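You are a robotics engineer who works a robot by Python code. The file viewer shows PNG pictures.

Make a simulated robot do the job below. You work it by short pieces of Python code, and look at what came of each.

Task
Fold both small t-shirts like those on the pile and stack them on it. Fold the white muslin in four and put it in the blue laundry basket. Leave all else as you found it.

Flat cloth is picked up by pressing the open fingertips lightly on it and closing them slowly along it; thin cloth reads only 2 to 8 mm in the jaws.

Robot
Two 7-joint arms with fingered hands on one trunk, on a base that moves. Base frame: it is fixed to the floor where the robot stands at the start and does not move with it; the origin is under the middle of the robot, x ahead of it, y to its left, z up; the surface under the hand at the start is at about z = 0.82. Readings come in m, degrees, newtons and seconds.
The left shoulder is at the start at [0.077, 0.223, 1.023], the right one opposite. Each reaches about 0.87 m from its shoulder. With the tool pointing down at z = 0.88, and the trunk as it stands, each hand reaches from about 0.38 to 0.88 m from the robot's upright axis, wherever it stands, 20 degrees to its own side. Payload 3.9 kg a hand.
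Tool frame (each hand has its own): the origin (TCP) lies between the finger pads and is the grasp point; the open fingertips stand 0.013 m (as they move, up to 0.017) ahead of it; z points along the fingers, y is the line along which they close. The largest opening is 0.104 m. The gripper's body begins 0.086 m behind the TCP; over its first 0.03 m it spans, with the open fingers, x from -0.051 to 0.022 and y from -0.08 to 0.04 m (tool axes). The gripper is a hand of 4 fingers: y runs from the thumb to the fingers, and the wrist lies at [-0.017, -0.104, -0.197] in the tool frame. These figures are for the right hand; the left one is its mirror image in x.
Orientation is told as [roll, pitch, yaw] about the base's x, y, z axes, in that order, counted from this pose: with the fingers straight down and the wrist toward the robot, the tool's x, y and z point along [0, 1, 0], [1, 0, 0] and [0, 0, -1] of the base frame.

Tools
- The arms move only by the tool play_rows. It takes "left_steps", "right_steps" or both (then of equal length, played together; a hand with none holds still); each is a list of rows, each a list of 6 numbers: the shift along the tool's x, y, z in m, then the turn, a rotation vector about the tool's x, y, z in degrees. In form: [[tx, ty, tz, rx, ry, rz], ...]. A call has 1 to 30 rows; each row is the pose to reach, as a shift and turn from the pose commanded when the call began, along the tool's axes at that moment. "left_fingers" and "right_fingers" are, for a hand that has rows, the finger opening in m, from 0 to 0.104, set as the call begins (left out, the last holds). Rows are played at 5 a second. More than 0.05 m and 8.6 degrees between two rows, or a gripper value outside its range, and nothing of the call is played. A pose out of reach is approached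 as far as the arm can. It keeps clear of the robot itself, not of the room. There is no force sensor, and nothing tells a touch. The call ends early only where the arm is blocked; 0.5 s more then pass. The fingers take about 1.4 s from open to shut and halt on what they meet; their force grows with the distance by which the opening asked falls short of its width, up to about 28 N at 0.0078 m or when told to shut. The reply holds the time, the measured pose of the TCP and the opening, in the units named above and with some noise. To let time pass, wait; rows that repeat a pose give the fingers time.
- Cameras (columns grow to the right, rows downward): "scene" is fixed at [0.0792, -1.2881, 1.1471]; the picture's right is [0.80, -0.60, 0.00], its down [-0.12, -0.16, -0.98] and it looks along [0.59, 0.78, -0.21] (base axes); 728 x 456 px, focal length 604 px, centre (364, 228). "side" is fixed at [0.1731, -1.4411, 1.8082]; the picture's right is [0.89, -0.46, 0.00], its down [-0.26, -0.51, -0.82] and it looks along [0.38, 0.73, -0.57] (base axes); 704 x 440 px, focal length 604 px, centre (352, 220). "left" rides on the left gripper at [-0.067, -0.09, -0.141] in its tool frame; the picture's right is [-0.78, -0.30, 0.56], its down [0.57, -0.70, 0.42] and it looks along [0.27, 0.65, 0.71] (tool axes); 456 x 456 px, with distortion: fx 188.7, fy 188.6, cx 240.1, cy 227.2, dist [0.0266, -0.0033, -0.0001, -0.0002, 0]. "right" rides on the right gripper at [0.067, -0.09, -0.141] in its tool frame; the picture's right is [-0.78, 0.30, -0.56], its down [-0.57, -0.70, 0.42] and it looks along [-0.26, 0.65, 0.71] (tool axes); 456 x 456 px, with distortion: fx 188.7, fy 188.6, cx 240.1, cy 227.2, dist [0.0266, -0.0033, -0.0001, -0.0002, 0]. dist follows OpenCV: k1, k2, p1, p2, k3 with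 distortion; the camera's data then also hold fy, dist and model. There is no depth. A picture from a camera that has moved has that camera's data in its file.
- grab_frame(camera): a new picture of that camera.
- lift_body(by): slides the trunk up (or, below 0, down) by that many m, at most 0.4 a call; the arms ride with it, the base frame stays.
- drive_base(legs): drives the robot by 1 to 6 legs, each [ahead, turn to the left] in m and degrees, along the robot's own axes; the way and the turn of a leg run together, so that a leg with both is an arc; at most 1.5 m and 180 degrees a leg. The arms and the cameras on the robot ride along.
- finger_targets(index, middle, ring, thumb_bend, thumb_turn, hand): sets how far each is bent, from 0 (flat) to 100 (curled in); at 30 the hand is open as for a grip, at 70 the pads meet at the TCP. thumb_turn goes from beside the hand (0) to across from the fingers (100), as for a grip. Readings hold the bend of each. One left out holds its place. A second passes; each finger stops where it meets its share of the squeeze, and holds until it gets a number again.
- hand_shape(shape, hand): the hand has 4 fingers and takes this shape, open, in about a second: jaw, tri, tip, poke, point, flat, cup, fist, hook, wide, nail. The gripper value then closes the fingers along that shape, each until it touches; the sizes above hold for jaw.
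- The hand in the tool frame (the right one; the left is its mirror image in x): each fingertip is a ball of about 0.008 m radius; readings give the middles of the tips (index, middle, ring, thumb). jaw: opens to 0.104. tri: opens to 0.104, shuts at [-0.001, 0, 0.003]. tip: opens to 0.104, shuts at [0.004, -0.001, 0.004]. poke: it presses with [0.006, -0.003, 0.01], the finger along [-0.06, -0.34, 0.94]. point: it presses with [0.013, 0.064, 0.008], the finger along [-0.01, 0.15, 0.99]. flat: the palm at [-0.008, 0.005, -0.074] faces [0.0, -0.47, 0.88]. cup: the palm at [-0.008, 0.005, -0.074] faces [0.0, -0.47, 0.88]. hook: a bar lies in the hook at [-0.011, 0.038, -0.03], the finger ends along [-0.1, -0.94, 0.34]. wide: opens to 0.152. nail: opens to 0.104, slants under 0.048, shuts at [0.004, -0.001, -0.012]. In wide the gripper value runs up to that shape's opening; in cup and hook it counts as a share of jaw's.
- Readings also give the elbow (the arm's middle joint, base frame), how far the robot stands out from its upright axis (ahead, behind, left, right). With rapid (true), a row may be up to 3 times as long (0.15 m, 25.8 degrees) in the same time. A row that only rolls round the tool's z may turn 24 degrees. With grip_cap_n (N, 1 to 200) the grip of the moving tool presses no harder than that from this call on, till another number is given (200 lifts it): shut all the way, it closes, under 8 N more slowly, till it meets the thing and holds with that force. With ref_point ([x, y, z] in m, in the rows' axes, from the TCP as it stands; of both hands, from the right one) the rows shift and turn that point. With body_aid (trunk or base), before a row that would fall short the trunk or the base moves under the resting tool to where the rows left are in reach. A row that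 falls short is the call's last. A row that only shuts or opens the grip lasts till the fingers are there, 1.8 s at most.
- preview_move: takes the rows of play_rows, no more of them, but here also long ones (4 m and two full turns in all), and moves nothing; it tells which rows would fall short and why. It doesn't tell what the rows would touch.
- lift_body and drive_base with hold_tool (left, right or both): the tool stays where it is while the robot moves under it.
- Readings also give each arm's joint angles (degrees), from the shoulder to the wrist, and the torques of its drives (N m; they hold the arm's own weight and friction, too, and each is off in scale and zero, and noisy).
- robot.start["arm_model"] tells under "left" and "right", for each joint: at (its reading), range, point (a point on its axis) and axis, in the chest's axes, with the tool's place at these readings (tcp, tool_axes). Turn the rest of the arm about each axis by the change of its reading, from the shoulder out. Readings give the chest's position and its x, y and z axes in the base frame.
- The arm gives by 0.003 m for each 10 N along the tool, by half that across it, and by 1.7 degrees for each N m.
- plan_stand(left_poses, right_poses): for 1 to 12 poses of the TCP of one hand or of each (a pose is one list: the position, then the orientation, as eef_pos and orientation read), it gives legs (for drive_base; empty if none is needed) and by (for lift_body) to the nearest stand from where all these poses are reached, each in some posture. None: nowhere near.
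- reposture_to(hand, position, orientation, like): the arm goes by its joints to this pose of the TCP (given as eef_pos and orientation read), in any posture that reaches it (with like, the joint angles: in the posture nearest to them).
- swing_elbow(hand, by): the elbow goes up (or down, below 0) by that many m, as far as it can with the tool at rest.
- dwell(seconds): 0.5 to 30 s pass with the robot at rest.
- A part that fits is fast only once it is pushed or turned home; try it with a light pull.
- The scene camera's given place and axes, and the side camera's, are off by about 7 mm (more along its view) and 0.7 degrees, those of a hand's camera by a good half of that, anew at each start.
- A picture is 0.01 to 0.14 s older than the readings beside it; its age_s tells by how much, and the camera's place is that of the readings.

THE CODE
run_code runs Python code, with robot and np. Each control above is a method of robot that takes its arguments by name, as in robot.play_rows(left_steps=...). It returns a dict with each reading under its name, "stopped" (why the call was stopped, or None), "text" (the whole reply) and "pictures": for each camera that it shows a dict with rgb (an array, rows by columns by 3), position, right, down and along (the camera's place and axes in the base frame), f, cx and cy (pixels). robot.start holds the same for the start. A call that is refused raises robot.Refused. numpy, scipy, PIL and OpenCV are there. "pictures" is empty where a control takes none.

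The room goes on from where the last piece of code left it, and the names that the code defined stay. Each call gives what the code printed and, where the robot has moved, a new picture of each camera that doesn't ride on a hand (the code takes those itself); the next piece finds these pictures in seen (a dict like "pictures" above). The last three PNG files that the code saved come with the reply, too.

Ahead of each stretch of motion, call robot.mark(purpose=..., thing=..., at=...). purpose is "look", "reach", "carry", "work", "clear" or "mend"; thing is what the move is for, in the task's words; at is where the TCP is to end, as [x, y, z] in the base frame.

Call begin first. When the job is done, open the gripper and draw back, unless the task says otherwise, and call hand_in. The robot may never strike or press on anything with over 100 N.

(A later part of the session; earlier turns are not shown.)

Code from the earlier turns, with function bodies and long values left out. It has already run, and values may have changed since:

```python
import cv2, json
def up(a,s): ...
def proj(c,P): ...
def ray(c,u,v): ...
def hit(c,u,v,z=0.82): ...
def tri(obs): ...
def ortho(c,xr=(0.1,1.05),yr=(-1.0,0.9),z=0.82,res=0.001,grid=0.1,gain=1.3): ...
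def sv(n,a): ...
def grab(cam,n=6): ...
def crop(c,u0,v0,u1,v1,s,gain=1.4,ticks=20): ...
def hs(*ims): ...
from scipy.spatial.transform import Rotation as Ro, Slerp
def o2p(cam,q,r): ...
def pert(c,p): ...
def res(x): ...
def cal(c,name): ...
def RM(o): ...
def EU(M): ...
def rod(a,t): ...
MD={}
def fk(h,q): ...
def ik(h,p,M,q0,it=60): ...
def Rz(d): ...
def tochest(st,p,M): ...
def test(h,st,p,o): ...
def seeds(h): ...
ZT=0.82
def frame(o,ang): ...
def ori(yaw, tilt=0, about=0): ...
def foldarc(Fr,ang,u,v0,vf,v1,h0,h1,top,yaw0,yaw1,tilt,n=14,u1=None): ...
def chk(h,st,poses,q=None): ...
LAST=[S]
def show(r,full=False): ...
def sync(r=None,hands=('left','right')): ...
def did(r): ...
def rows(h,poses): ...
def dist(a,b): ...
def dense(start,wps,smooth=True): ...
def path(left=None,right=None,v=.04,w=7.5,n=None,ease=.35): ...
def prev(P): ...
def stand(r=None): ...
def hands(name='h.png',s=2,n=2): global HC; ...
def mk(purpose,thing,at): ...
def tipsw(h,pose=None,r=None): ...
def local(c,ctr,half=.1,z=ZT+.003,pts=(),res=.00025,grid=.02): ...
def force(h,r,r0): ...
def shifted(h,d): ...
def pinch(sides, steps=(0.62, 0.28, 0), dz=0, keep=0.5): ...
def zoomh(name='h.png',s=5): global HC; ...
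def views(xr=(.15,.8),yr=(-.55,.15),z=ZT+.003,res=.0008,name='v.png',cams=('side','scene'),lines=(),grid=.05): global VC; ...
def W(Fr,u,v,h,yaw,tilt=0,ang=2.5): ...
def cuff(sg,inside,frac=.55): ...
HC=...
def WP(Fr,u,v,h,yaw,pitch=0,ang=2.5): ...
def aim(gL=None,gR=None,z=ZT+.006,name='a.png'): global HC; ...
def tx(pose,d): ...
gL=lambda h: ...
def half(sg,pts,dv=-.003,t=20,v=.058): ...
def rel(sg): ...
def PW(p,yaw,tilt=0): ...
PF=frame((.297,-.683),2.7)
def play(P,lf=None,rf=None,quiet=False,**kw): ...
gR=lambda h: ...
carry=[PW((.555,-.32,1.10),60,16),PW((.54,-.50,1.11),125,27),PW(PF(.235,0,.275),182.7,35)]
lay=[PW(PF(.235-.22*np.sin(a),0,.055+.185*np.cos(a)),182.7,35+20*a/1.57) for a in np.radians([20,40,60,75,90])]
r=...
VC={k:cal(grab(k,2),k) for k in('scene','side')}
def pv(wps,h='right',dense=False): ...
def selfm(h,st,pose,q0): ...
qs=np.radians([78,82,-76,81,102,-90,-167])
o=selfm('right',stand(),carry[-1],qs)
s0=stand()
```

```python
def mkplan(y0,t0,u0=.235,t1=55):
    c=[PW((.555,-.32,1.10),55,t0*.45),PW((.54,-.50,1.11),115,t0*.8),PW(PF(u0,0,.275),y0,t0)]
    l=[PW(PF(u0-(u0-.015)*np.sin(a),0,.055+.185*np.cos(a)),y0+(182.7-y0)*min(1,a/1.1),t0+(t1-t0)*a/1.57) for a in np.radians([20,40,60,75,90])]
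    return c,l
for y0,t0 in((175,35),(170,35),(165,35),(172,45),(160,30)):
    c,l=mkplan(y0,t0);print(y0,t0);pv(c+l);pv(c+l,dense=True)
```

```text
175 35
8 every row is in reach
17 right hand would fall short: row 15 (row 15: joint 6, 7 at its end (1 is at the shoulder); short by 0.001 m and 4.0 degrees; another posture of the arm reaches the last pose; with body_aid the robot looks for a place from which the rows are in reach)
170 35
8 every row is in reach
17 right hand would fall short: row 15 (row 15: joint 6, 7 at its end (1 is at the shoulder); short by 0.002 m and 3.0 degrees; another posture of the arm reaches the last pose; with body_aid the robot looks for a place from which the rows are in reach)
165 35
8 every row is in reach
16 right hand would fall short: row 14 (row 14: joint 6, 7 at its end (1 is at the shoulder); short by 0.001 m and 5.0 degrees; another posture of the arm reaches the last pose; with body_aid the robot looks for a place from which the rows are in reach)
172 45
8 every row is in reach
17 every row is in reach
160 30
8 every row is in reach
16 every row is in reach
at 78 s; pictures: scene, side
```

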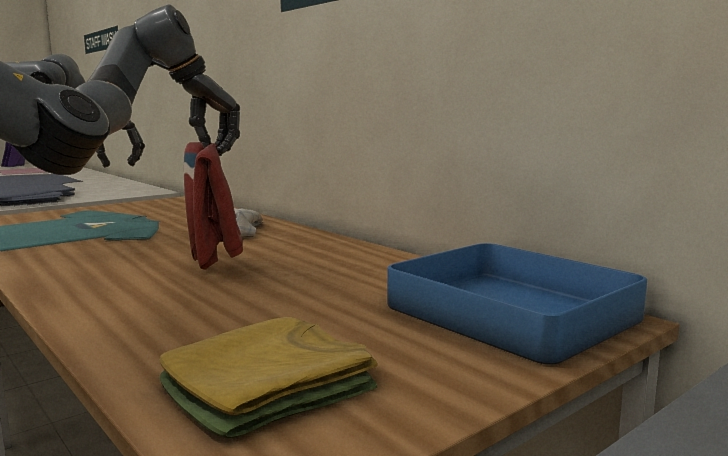

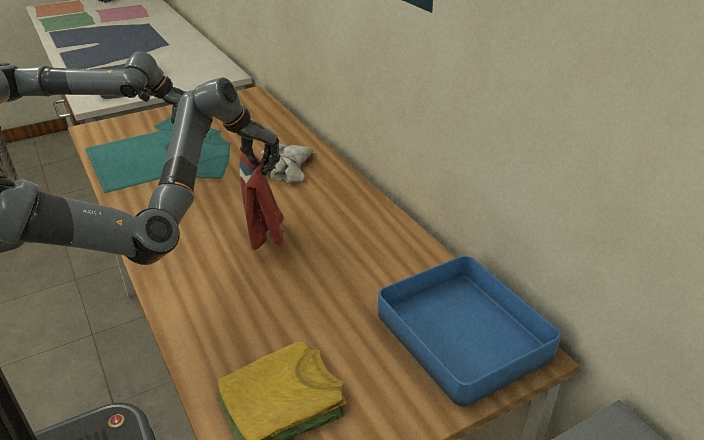

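```python
c,l=mkplan(172,45)
r=play(path(right=c,v=.03,w=7.5),quiet=True);show(r,True)
VC={k:cal(grab(k,2),k) for k in('scene','side')}
sv('a.png',hs(crop(VC['scene'],150,60,430,440,3),crop(VC['side'],200,170,400,440,4)));hands()
```

```text
t=83.4 stopped: None chest [-0.083 -0.202  1.264] base [-0.085, -0.2032, 1.3]
left p=[0.4798, 0.1384, 1.019] o=[-0.2, -0.3, -15.0] w=0.0376 elbow=[0.05 0.3  1.2 ] err(mm)=[-0.2 -1.6 -1. ]
   q [15.5, 77.3, -20.4, 116.8, 63.6, -55.5, 23.2] 
   tau [12.54, 9.97, 13.62, 2.83, -1.36, 0.73, -0.02] 
   tips [[-0.0087, 0.026, 0.0052], [0.0119, 0.0255, 0.0042], [0.0316, 0.026, -0.0001], [-0.0006, -0.0262, 0.0026]] [56.0, 56.0, 56.0, 56.0, 100.0]
right p=[0.5334, -0.6738, 1.0927] o=[-0.3, 44.9, 171.8] w=0.0043 elbow=[ 0.12 -0.69  1.27] err(mm)=[ 1.7 -1.9 -2.3]
   q [44.3, 82.8, -36.3, 93.6, 85.9, -88.6, -150.7] 
   tau [13.04, 10.14, 9.17, 0.75, -0.88, 0.32, -0.04] 
   tips [[0.0082, 0.0121, 0.0039], [-0.0108, 0.0102, 0.0044], [-0.0306, 0.0045, 0.001], [0.002, -0.0039, -0.0003]] [66.0, 68.0, 71.0, 69.0, 100.0]
at 84 s; pictures: scene, side, a.png, h.png
```

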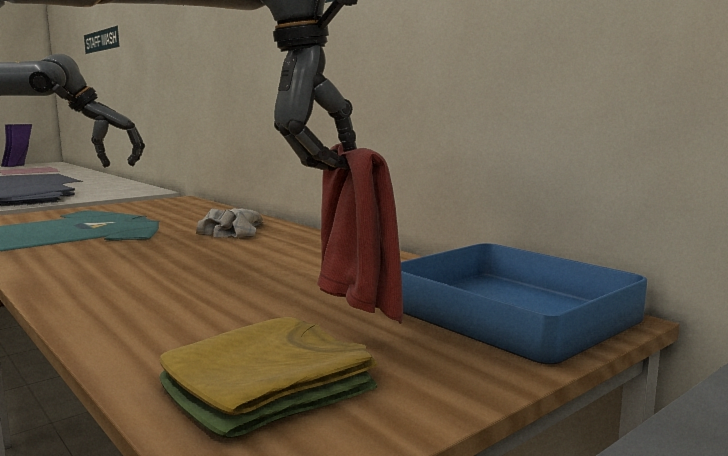

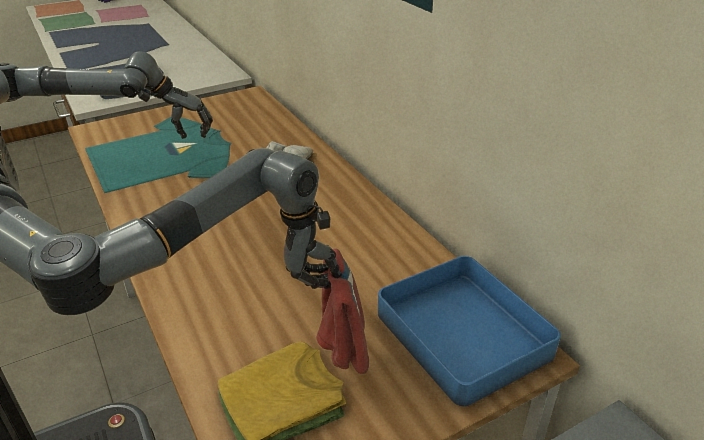

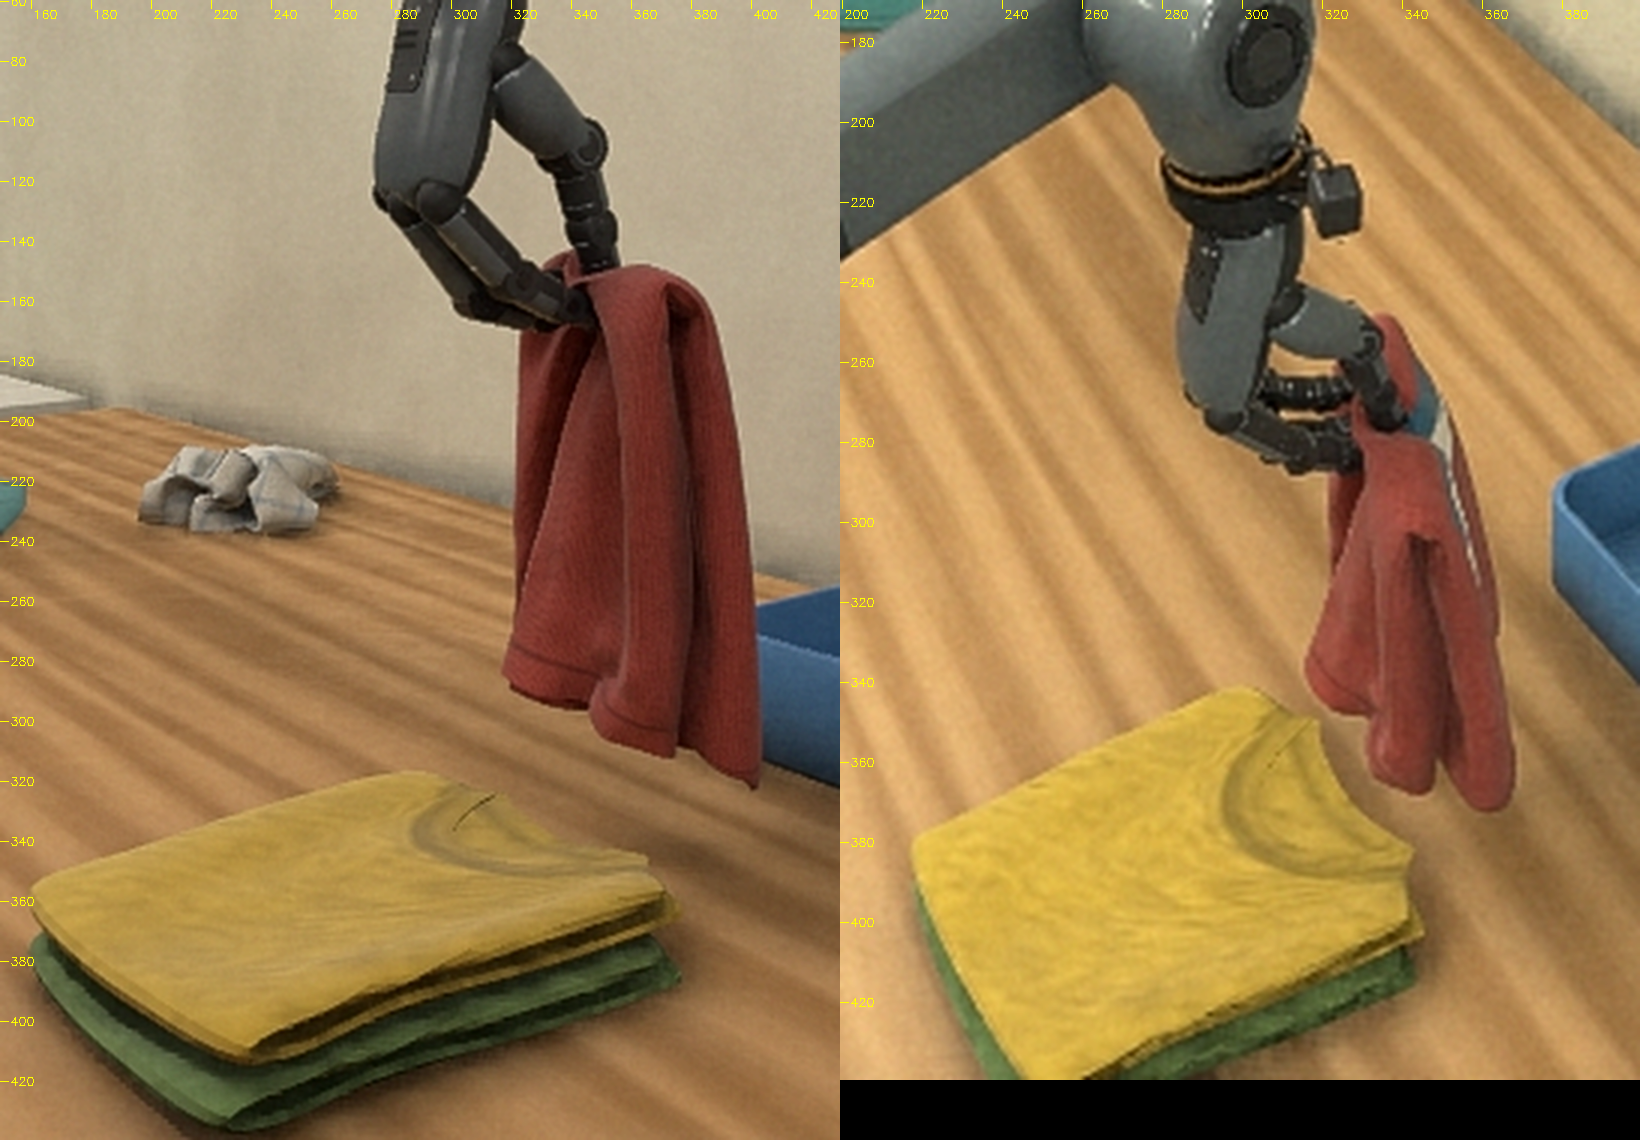

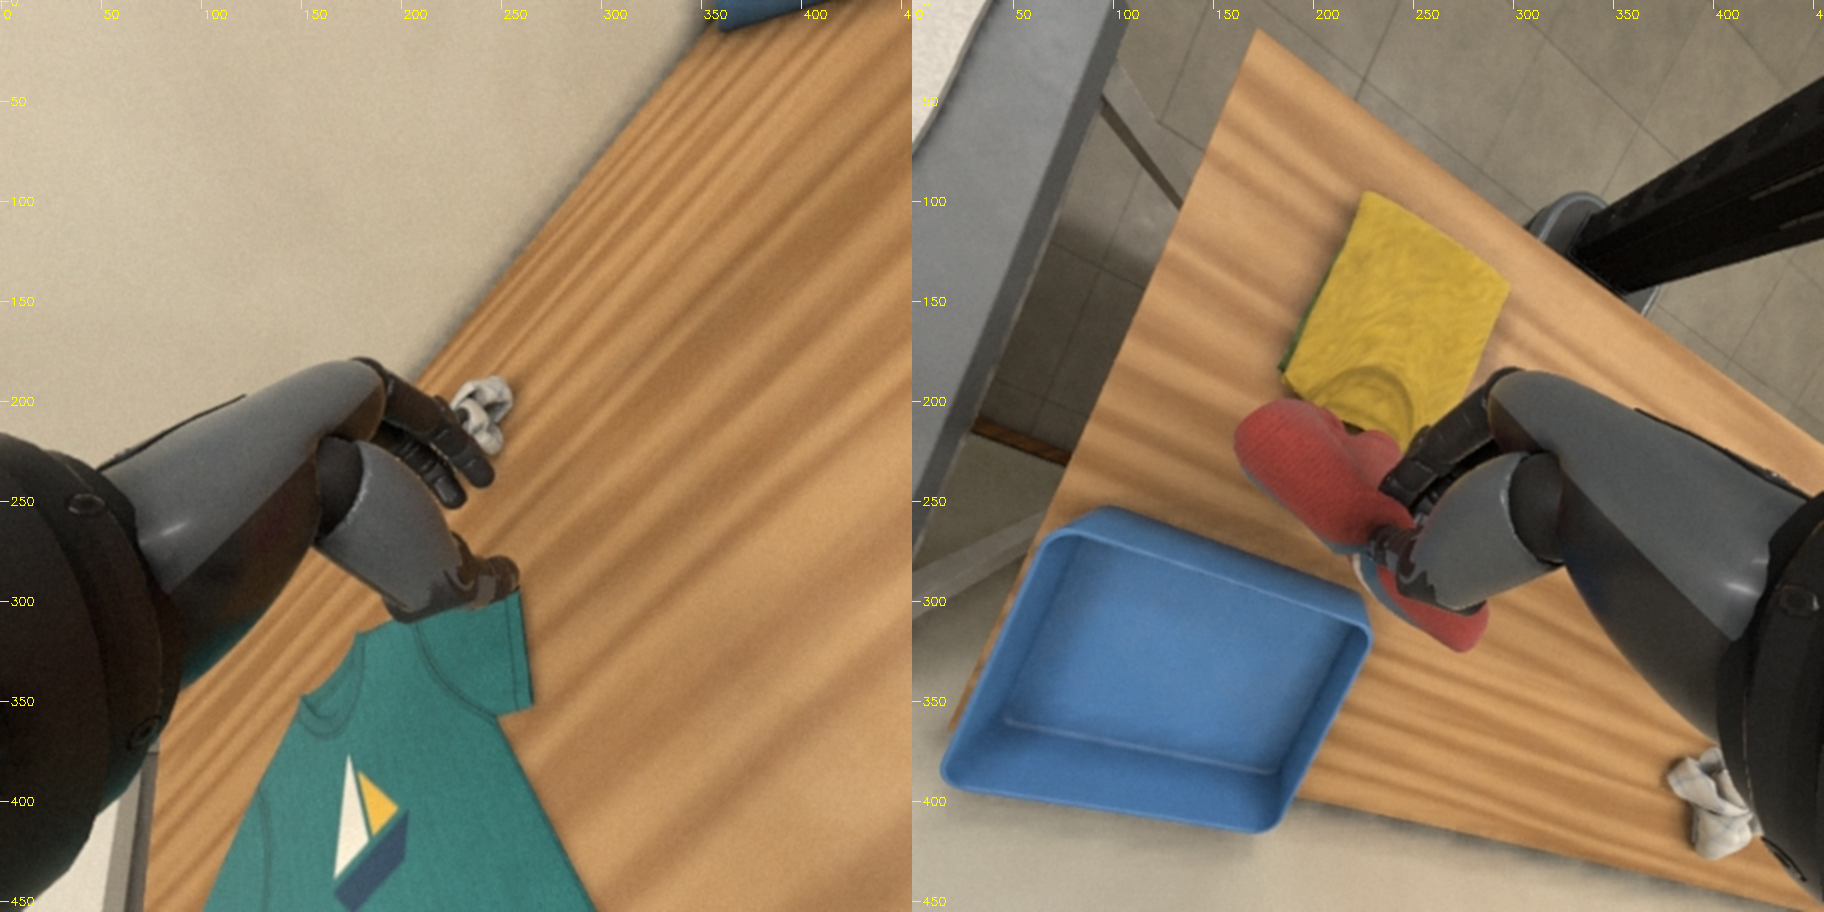

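```python
for n,a,b in [('hemR',(373,311),(343,368)),('frontR',(401,322),(362,372)),('hemM',(318,287),(317,339)),('topR',(373,154),(345,303))]:
    p,e=tri([(VC['scene'],*a),(VC['side'],*b)]);print(n,p.round(3),np.round(e,4))
sv('a.png',ortho(HC['right'],(.22,.6),(-.85,-.5),.856,.0005,.05))
```

```text
hemR [ 0.522 -0.732  0.9  ] [0.0017 0.0017]
frontR [ 0.558 -0.743  0.881] [0.0019 0.0019]
hemM [ 0.502 -0.647  0.913] [0.0023 0.0023]
topR [ 0.512 -0.751  1.093] [0.0038 0.0038]
at 84 s; pictures: a.png
```

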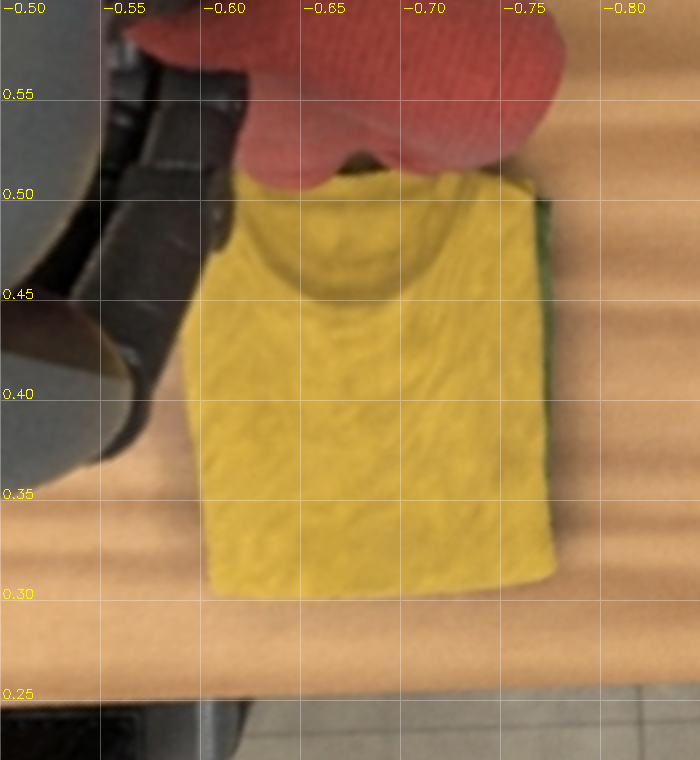

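```python
PF=frame((.298,-.686),2.7)
def layarc(pts,dz=0): return [PW(PF(x-.298,0,z-ZT+dz),yw,t) for x,z,yw,t in pts]
l=layarc([(.516,1.05,175,45),(.48,1.034,179,45),(.43,1.02,182.7,45),(.376,.988,182.7,45),(.338,.945,182.7,45),(.319,.905,182.7,45),(.313,.884,182.7,45)])
pv(l,dense=True)
t=robot.preview_move(right_steps=rows('right',path(right=l,v=.02)['right']))['text'];print(t[:200])
if 'every row' in t:
    r=play(path(right=l,v=.02),quiet=True);show(r,True)
VC={k:cal(grab(k,2),k) for k in('scene','side')}
sv('a.png',hs(crop(VC['scene'],130,240,410,450,4),crop(VC['side'],200,290,380,440,4)));hands()
```

```text
8 every row is in reach
every row is in reach
right fingertips at the last pose, as now bent (base frame): [[0.307, -0.694, 0.872], [0.308, -0.675, 0.873], [0.309, -0.656, 0.88], [0.316, -0.688, 0.886]]
t=89.2 stopped: None chest [-0.083 -0.202  1.263] base [-0.085, -0.2031, 1.4]
left p=[0.4795, 0.139, 1.019] o=[-0.2, -0.3, -15.0] w=0.0376 elbow=[0.05 0.3  1.2 ] err(mm)=[-0.5 -1.  -1. ]
   q [15.5, 77.4, -20.4, 116.8, 63.7, -55.6, 23.2] 
   tau [12.1, 9.32, 14.02, 2.71, -1.31, 0.72, -0.02] 
   tips [[-0.0087, 0.026, 0.0052], [0.0119, 0.0255, 0.0042], [0.0316, 0.026, -0.0001], [-0.0006, -0.0262, 0.0026]] [56.0, 56.0, 56.0, 56.0, 100.0]
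right p=[0.3132, -0.6852, 0.8835] o=[-0.2, 44.7, -177.2] w=0.0042 elbow=[ 0.02 -0.7   1.36] err(mm)=[ 0.2  0.1 -0.5]
   q [3.9, 113.9, -51.2, 125.8, 78.0, -31.8, -149.2] 
   tau [4.46, 10.29, 4.06, -0.1, -0.2, -0.07, 0.03] 
   tips [[0.0082, 0.0121, 0.0039], [-0.0108, 0.0102, 0.0044], [-0.0306, 0.0045, 0.001], [0.0006, -0.0033, 0.0002]] [67.0, 68.0, 71.0, 69.0, 100.0]
at 89 s; pictures: scene, side, a.png, h.png
```

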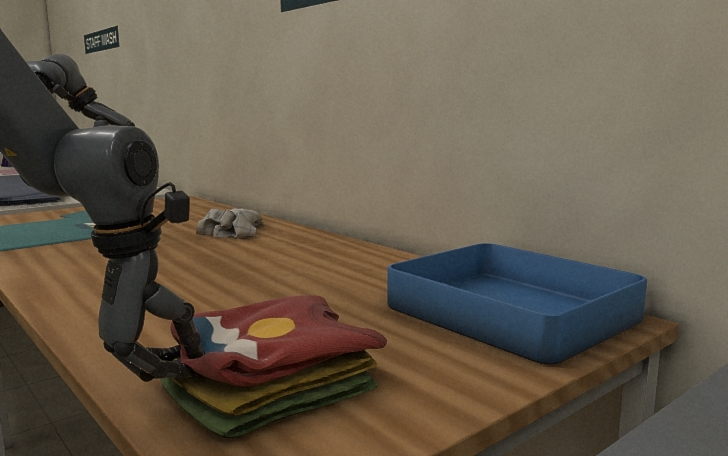

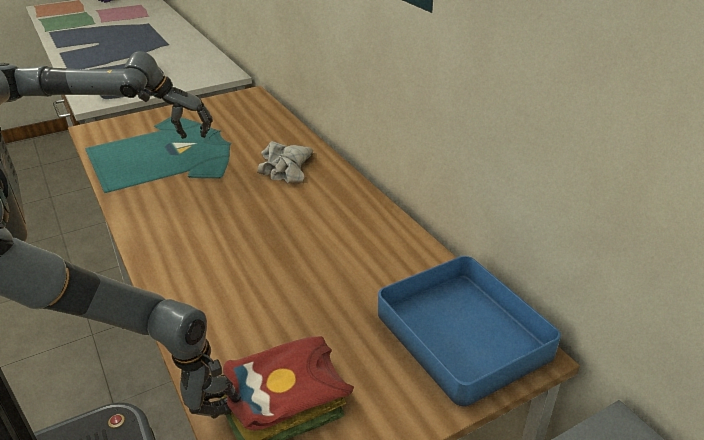

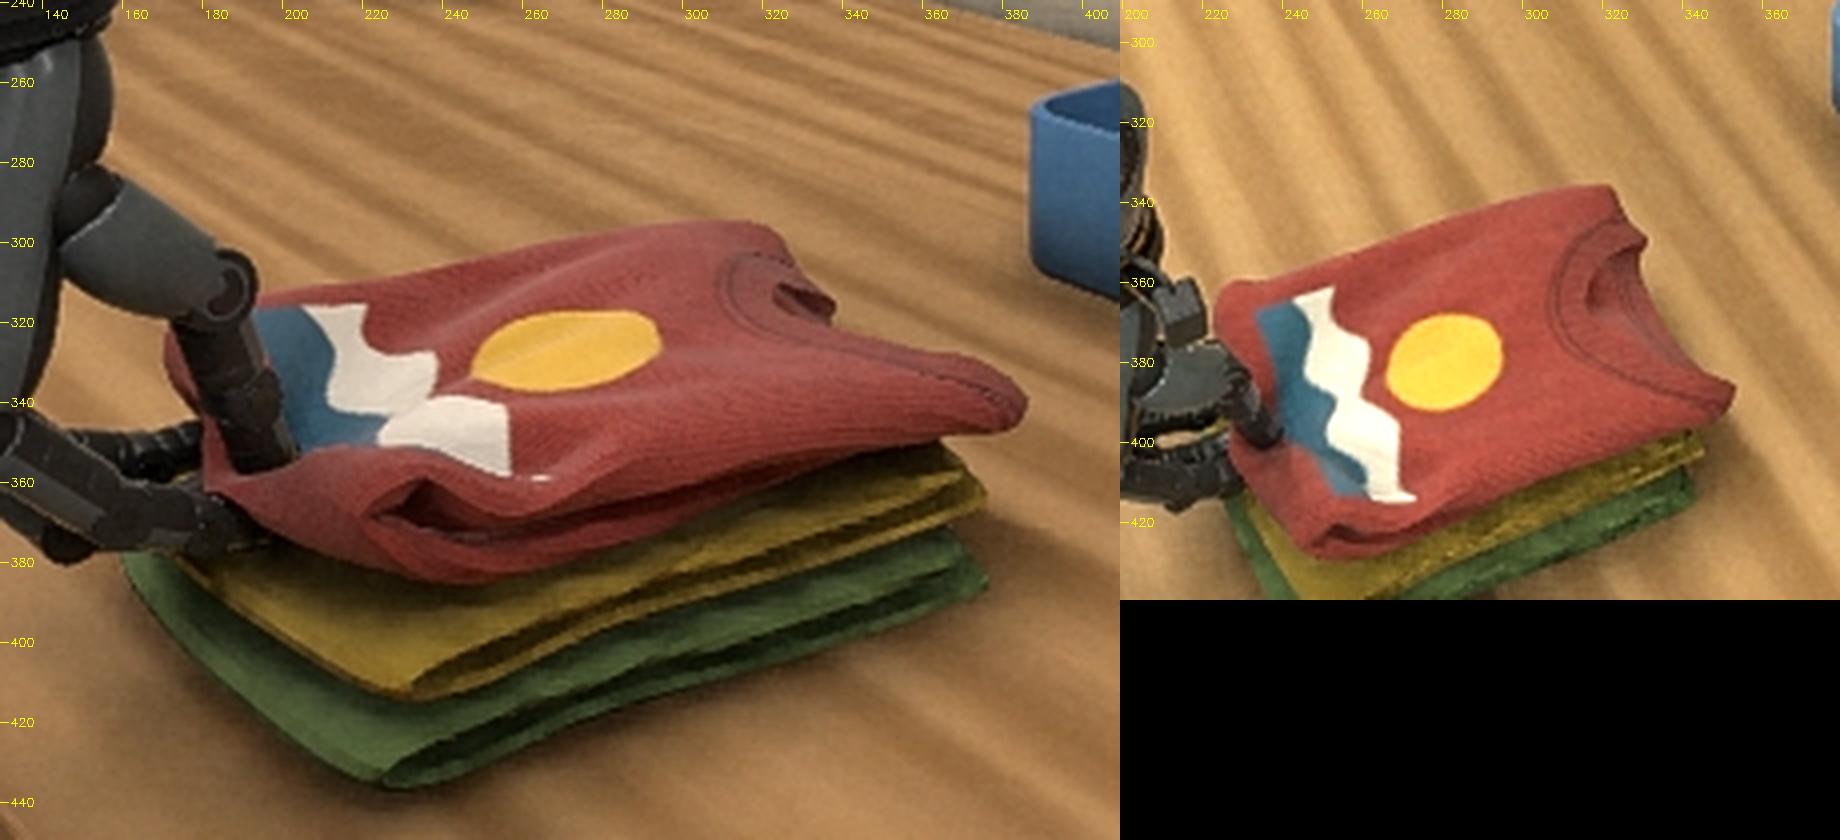

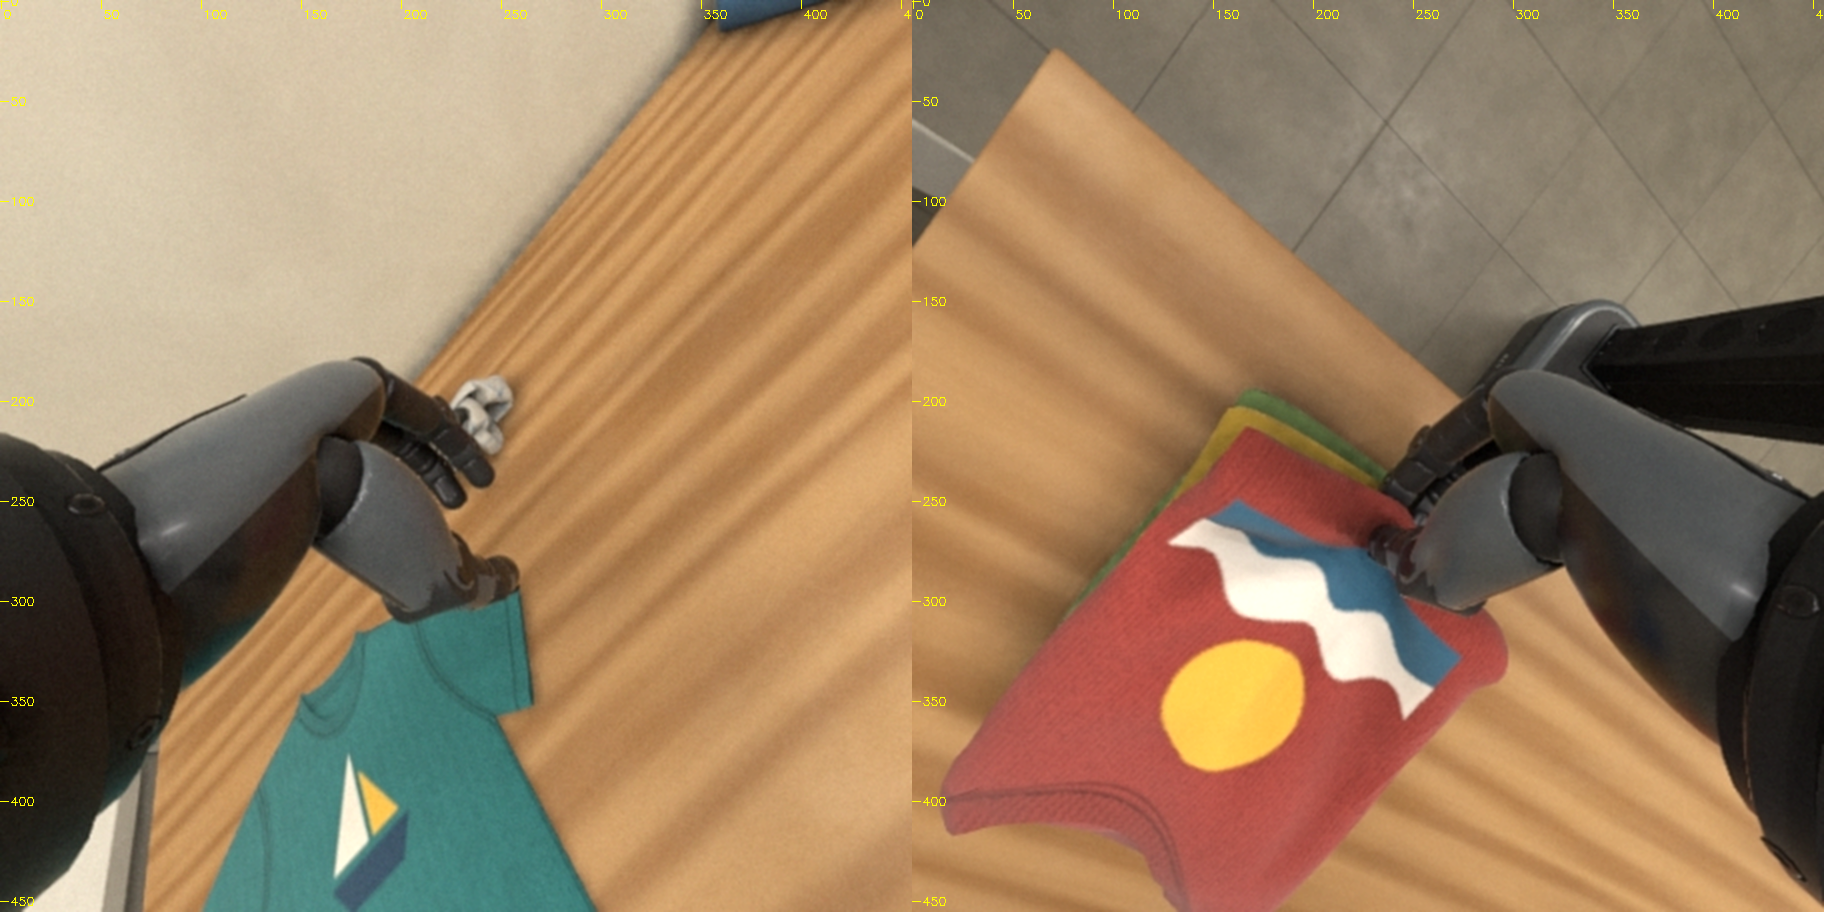

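```python
for n,a,b in [('collarL',(338,315),(331,349)),('collarR',(386,340),(353,387)),('nearR',(222,368),(249,422))]:
    p,e=tri([(VC['scene'],*a),(VC['side'],*b)]);print(n,p.round(3),np.round(e,4))
YL=[[(.3,-.607),(.489,-.588),(.517,-.622),(.52,-.727),(.504,-.764),(.313,-.775),(.3,-.607)]]
def ol(c,z,xr=(.22,.6),yr=(-.85,-.5),L=YL,res=.0006):
    im=ortho(c,xr,yr,z,res,.05)
    for l in L: cv2.polylines(im,[np.array([[(yr[1]-p[1])/res,(xr[1]-p[0])/res] for p in l]).round().astype(np.int32)],False,(0,255,0),1)
    return im
sv('a.png',hs(ol(HC['right'],.878),ol(VC['side'],.878),ol(VC['scene'],.878)))
sv('b.png',crop(VC['scene'],200,290,400,410,8,1.8))
```

```text
collarL [ 0.534 -0.646  0.867] [0.0014 0.0014]
collarR [ 0.529 -0.754  0.866] [0.0016 0.0016]
nearR [ 0.316 -0.753  0.889] [0.0036 0.0036]
at 89 s; pictures: a.png, b.png
```

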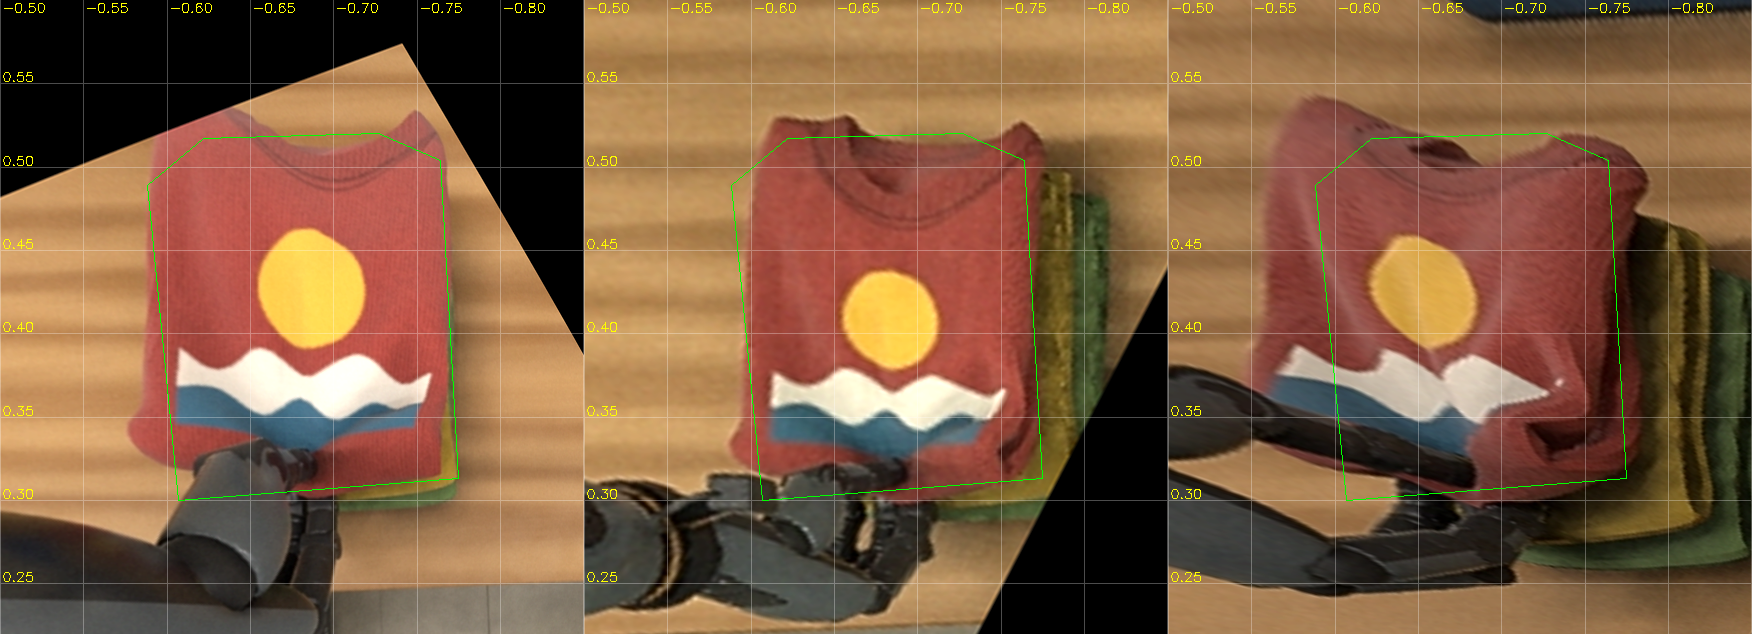

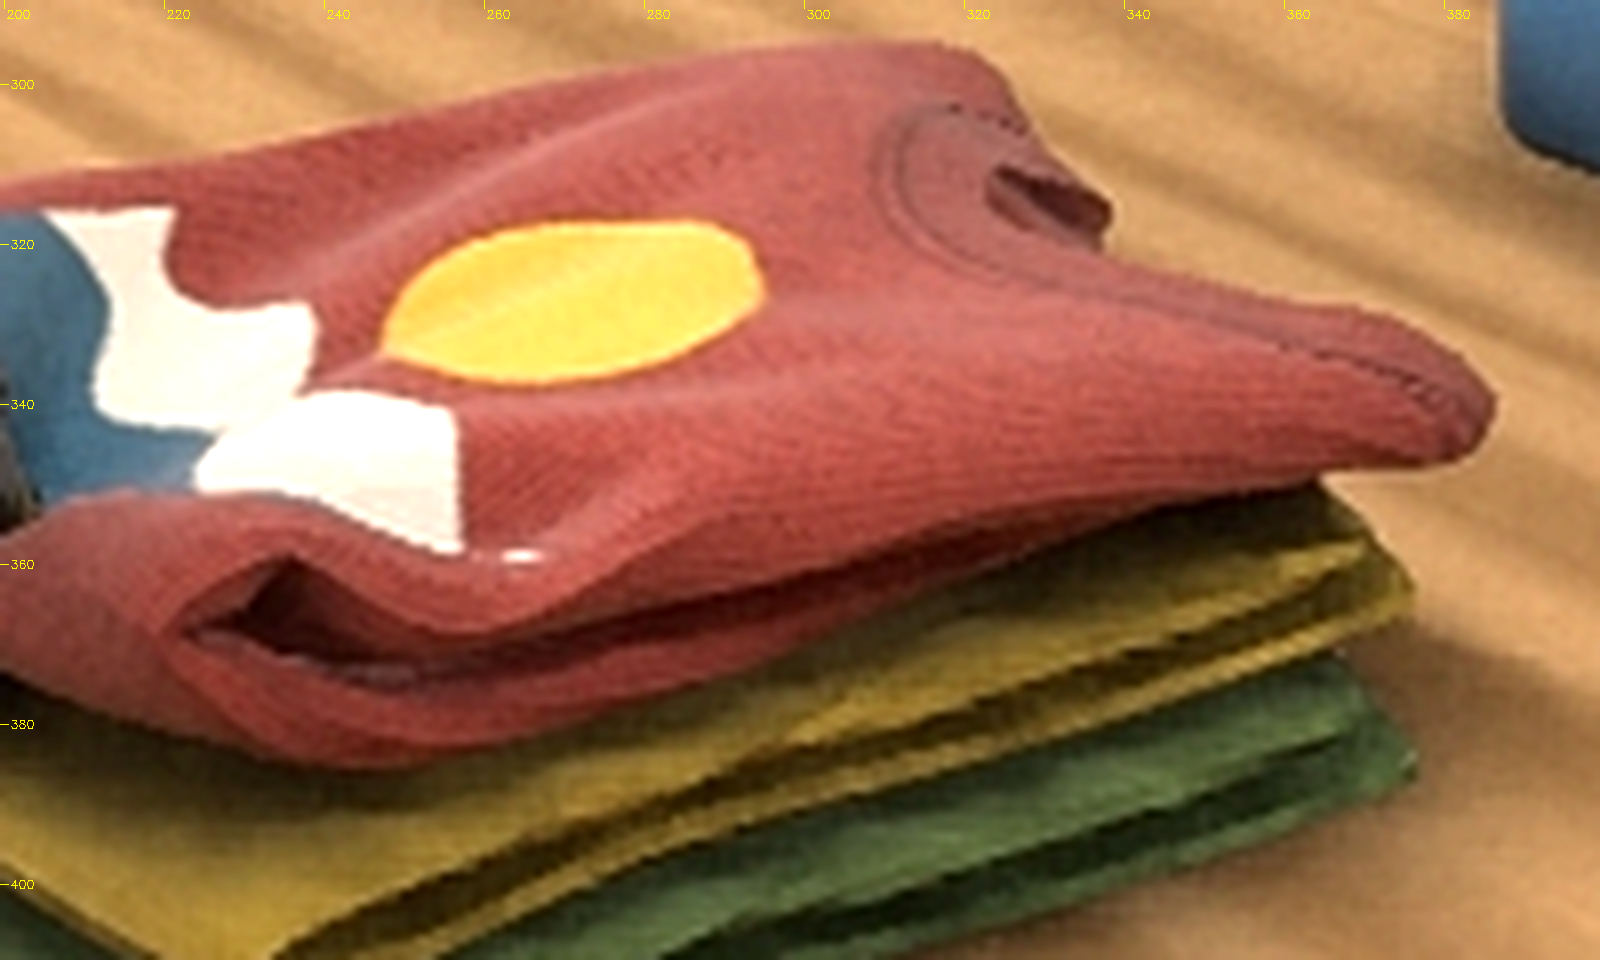

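```python
r=play(path(right=[PW((.301,-.696,.883),185,45)],v=.007),quiet=True)
mk('clear','red t-shirt on the pile',[.34,-.56,1.0])
P=path(right=[PW((.283,-.696,.892),185,45),PW((.255,-.696,.905),183,45),PW((.255,-.68,.96),165,40),PW((.34,-.56,1.0),110,15)],v=.02,w=8)
r=prev(P)
if 'every row' in r['text']: r=play(P,rf=.04)
VC={k:cal(grab(k,3),k) for k in('scene','side')}
sv('a.png',hs(crop(VC['scene'],140,270,400,450,4,1.6),crop(VC['side'],200,310,370,440,5)));hands()
```

```text
preview: every row is in reach
right fingertips at the last pose, as now bent (base frame): [[0.329, -0.554, 0.992], [0.348, -0.549, 0.993], [0.367, -0.547, 0.997], [0.341, -0.565, 1.0]]
t=94.0 stopped: None chest [-0.084 -0.202  1.263] base [-0.085, -0.2031, 1.4]
left p=[0.4794, 0.1387, 1.0191] o=[-0.2, -0.3, -15.0] w=0.0376 elbow=[0.05 0.3  1.2 ] err(mm)=[-0.6 -1.3 -0.9]
right p=[0.3405, -0.5603, 0.9994] o=[0.4, 14.6, 110.4] w=0.0390 elbow=[ 0.05 -0.71  1.31] err(mm)=[ 0.5 -0.3 -0.6]
at 94 s; pictures: scene, side, a.png, h.png
```

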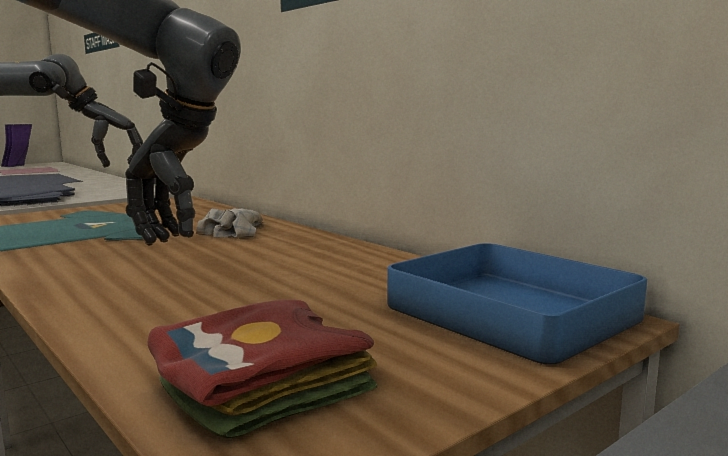

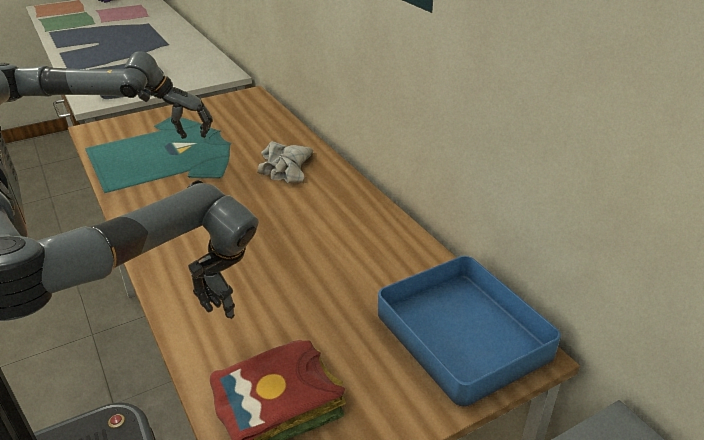

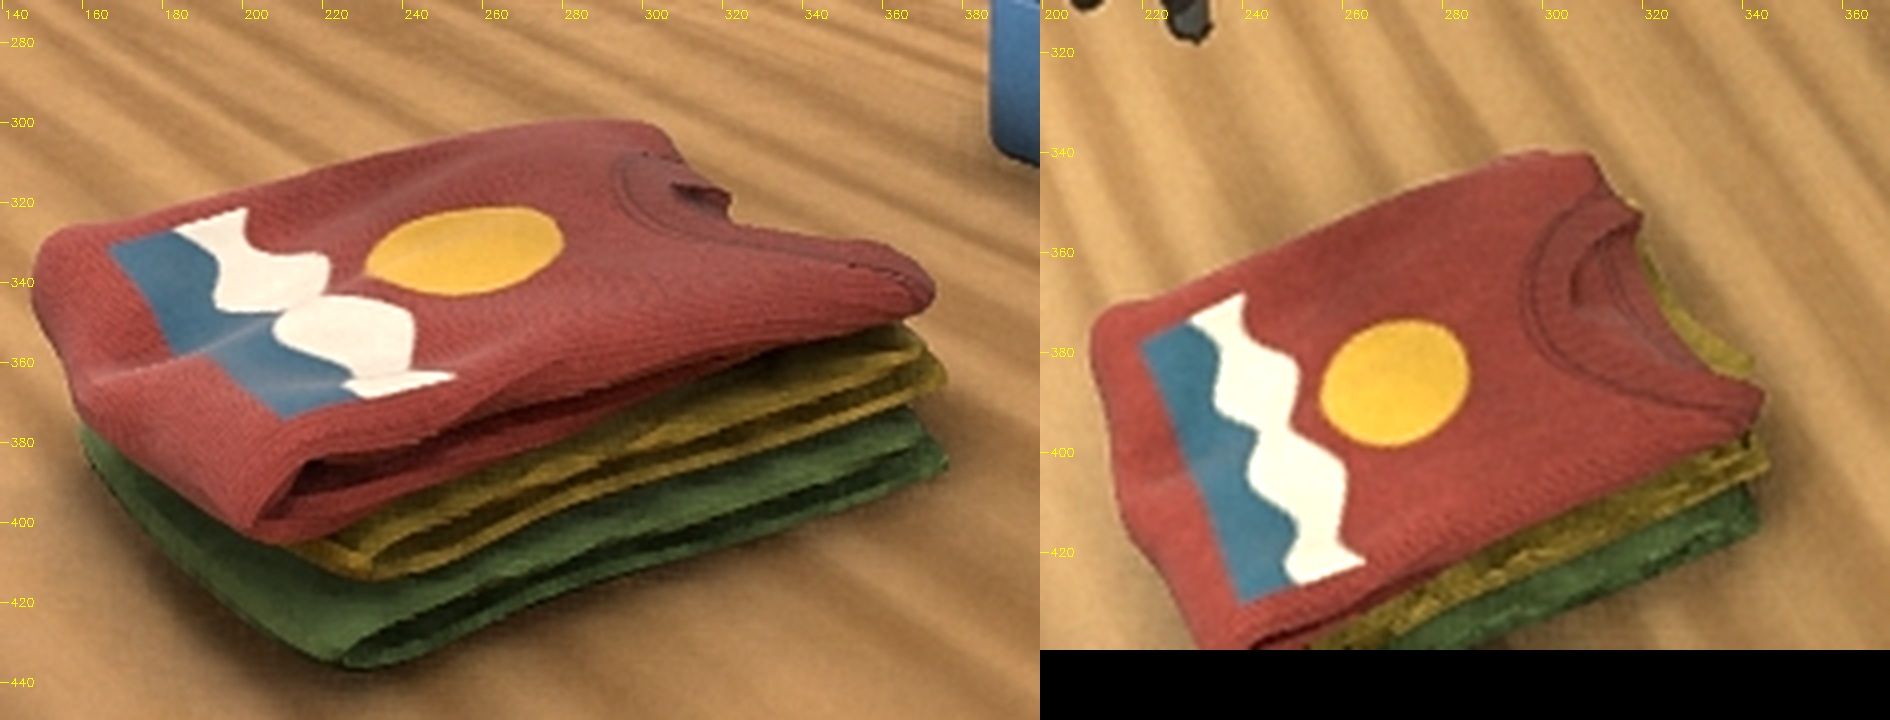

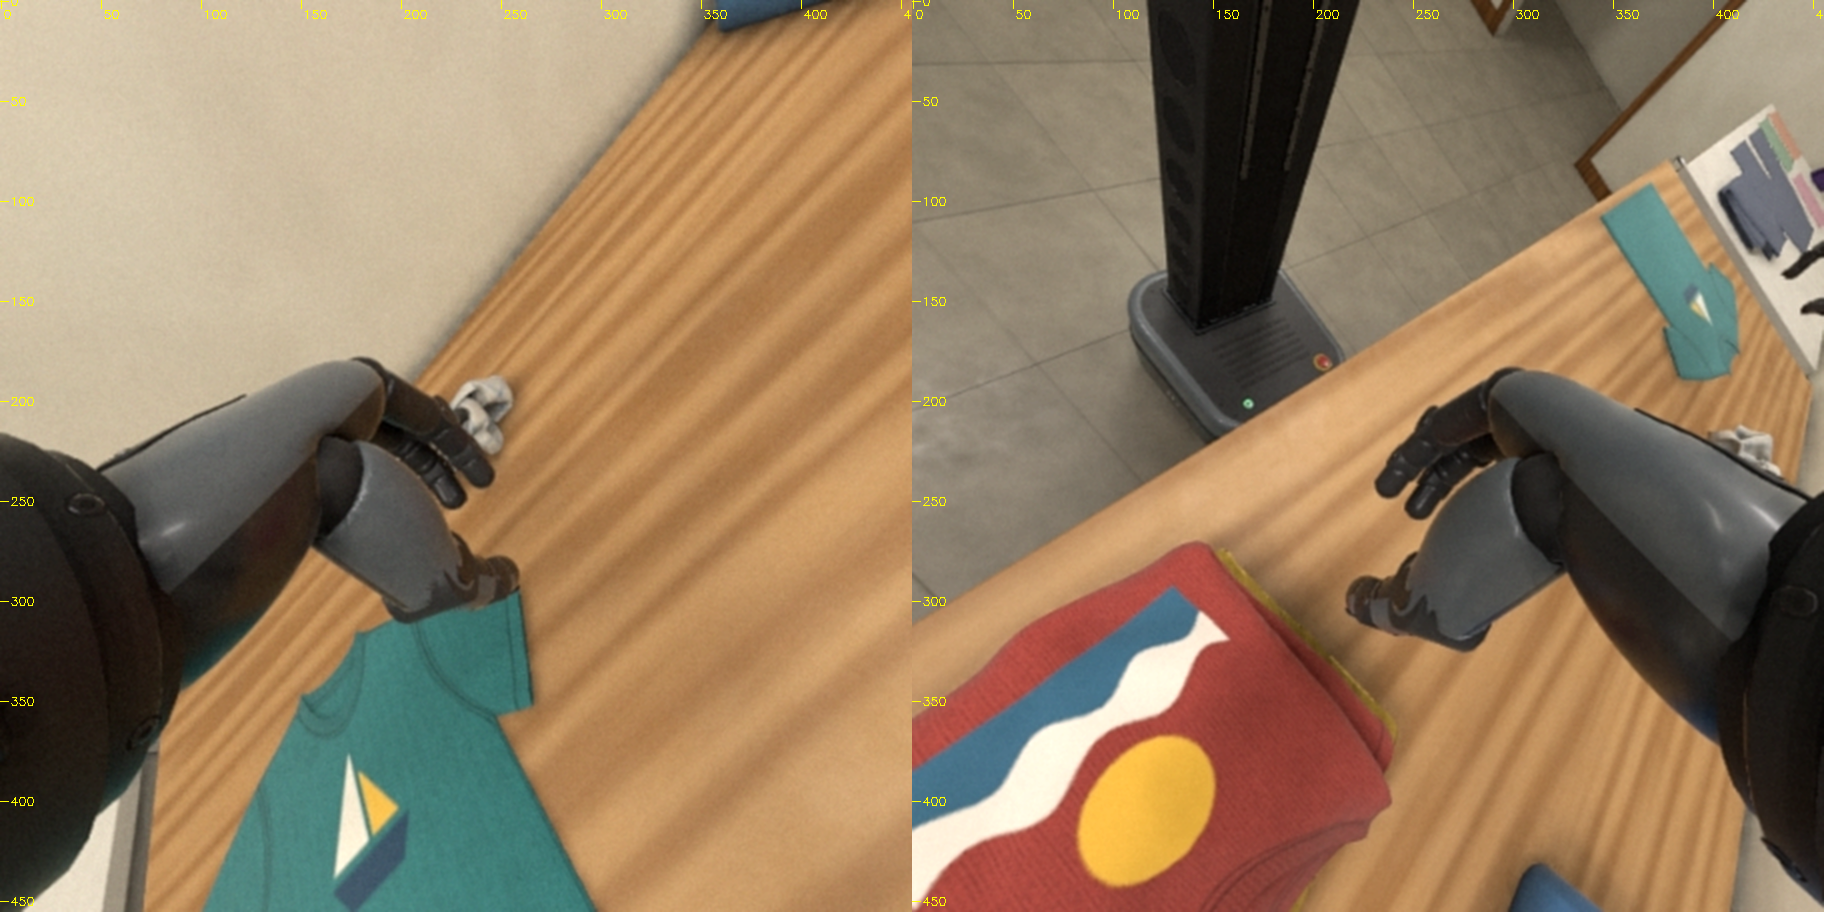

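```python
for n,a,b in [('collarL',(321.5,318),(320,352.5)),('collarR',(373,342),(344.5,389)),('nearL',(150,332),(210,373)),('printL',(166.5,331),(219,378.5)),('printR',(209,373.5),(239,430)),('wL',(201,321),(240.5,368)),('wR',(253,363.5),(264.5,422)),('sun',(256,332),(270.5,386)),('shL',(304,302),(309,341))]:
    p,e=tri([(VC['scene'],*a),(VC['side'],*b)]);print(n,p.round(3),np.round(e,4))
sv('a.png',hs(ol(HC['right'],.878),ol(VC['side'],.878),ol(VC['scene'],.878)))
sv('b.png',crop(HC['right'],100,260,280,456,6,1.6))
```

```text
collarL [ 0.509 -0.645  0.867] [0.0021 0.0021]
collarR [ 0.511 -0.751  0.867] [0.0021 0.0021]
nearL [ 0.289 -0.616  0.892] [0.0009 0.0009]
printL [ 0.299 -0.643  0.899] [0.0013 0.0013]
printR [ 0.296 -0.766  0.894] [0.002 0.002]
wL [ 0.343 -0.637  0.899] [0.002 0.002]
wR [ 0.341 -0.77   0.893] [0.0025 0.0025]
sun [ 0.38  -0.703  0.897] [0.0017 0.0017]
shL [ 0.495 -0.622  0.887] [0.0017 0.0017]
at 94 s; pictures: a.png, b.png
```

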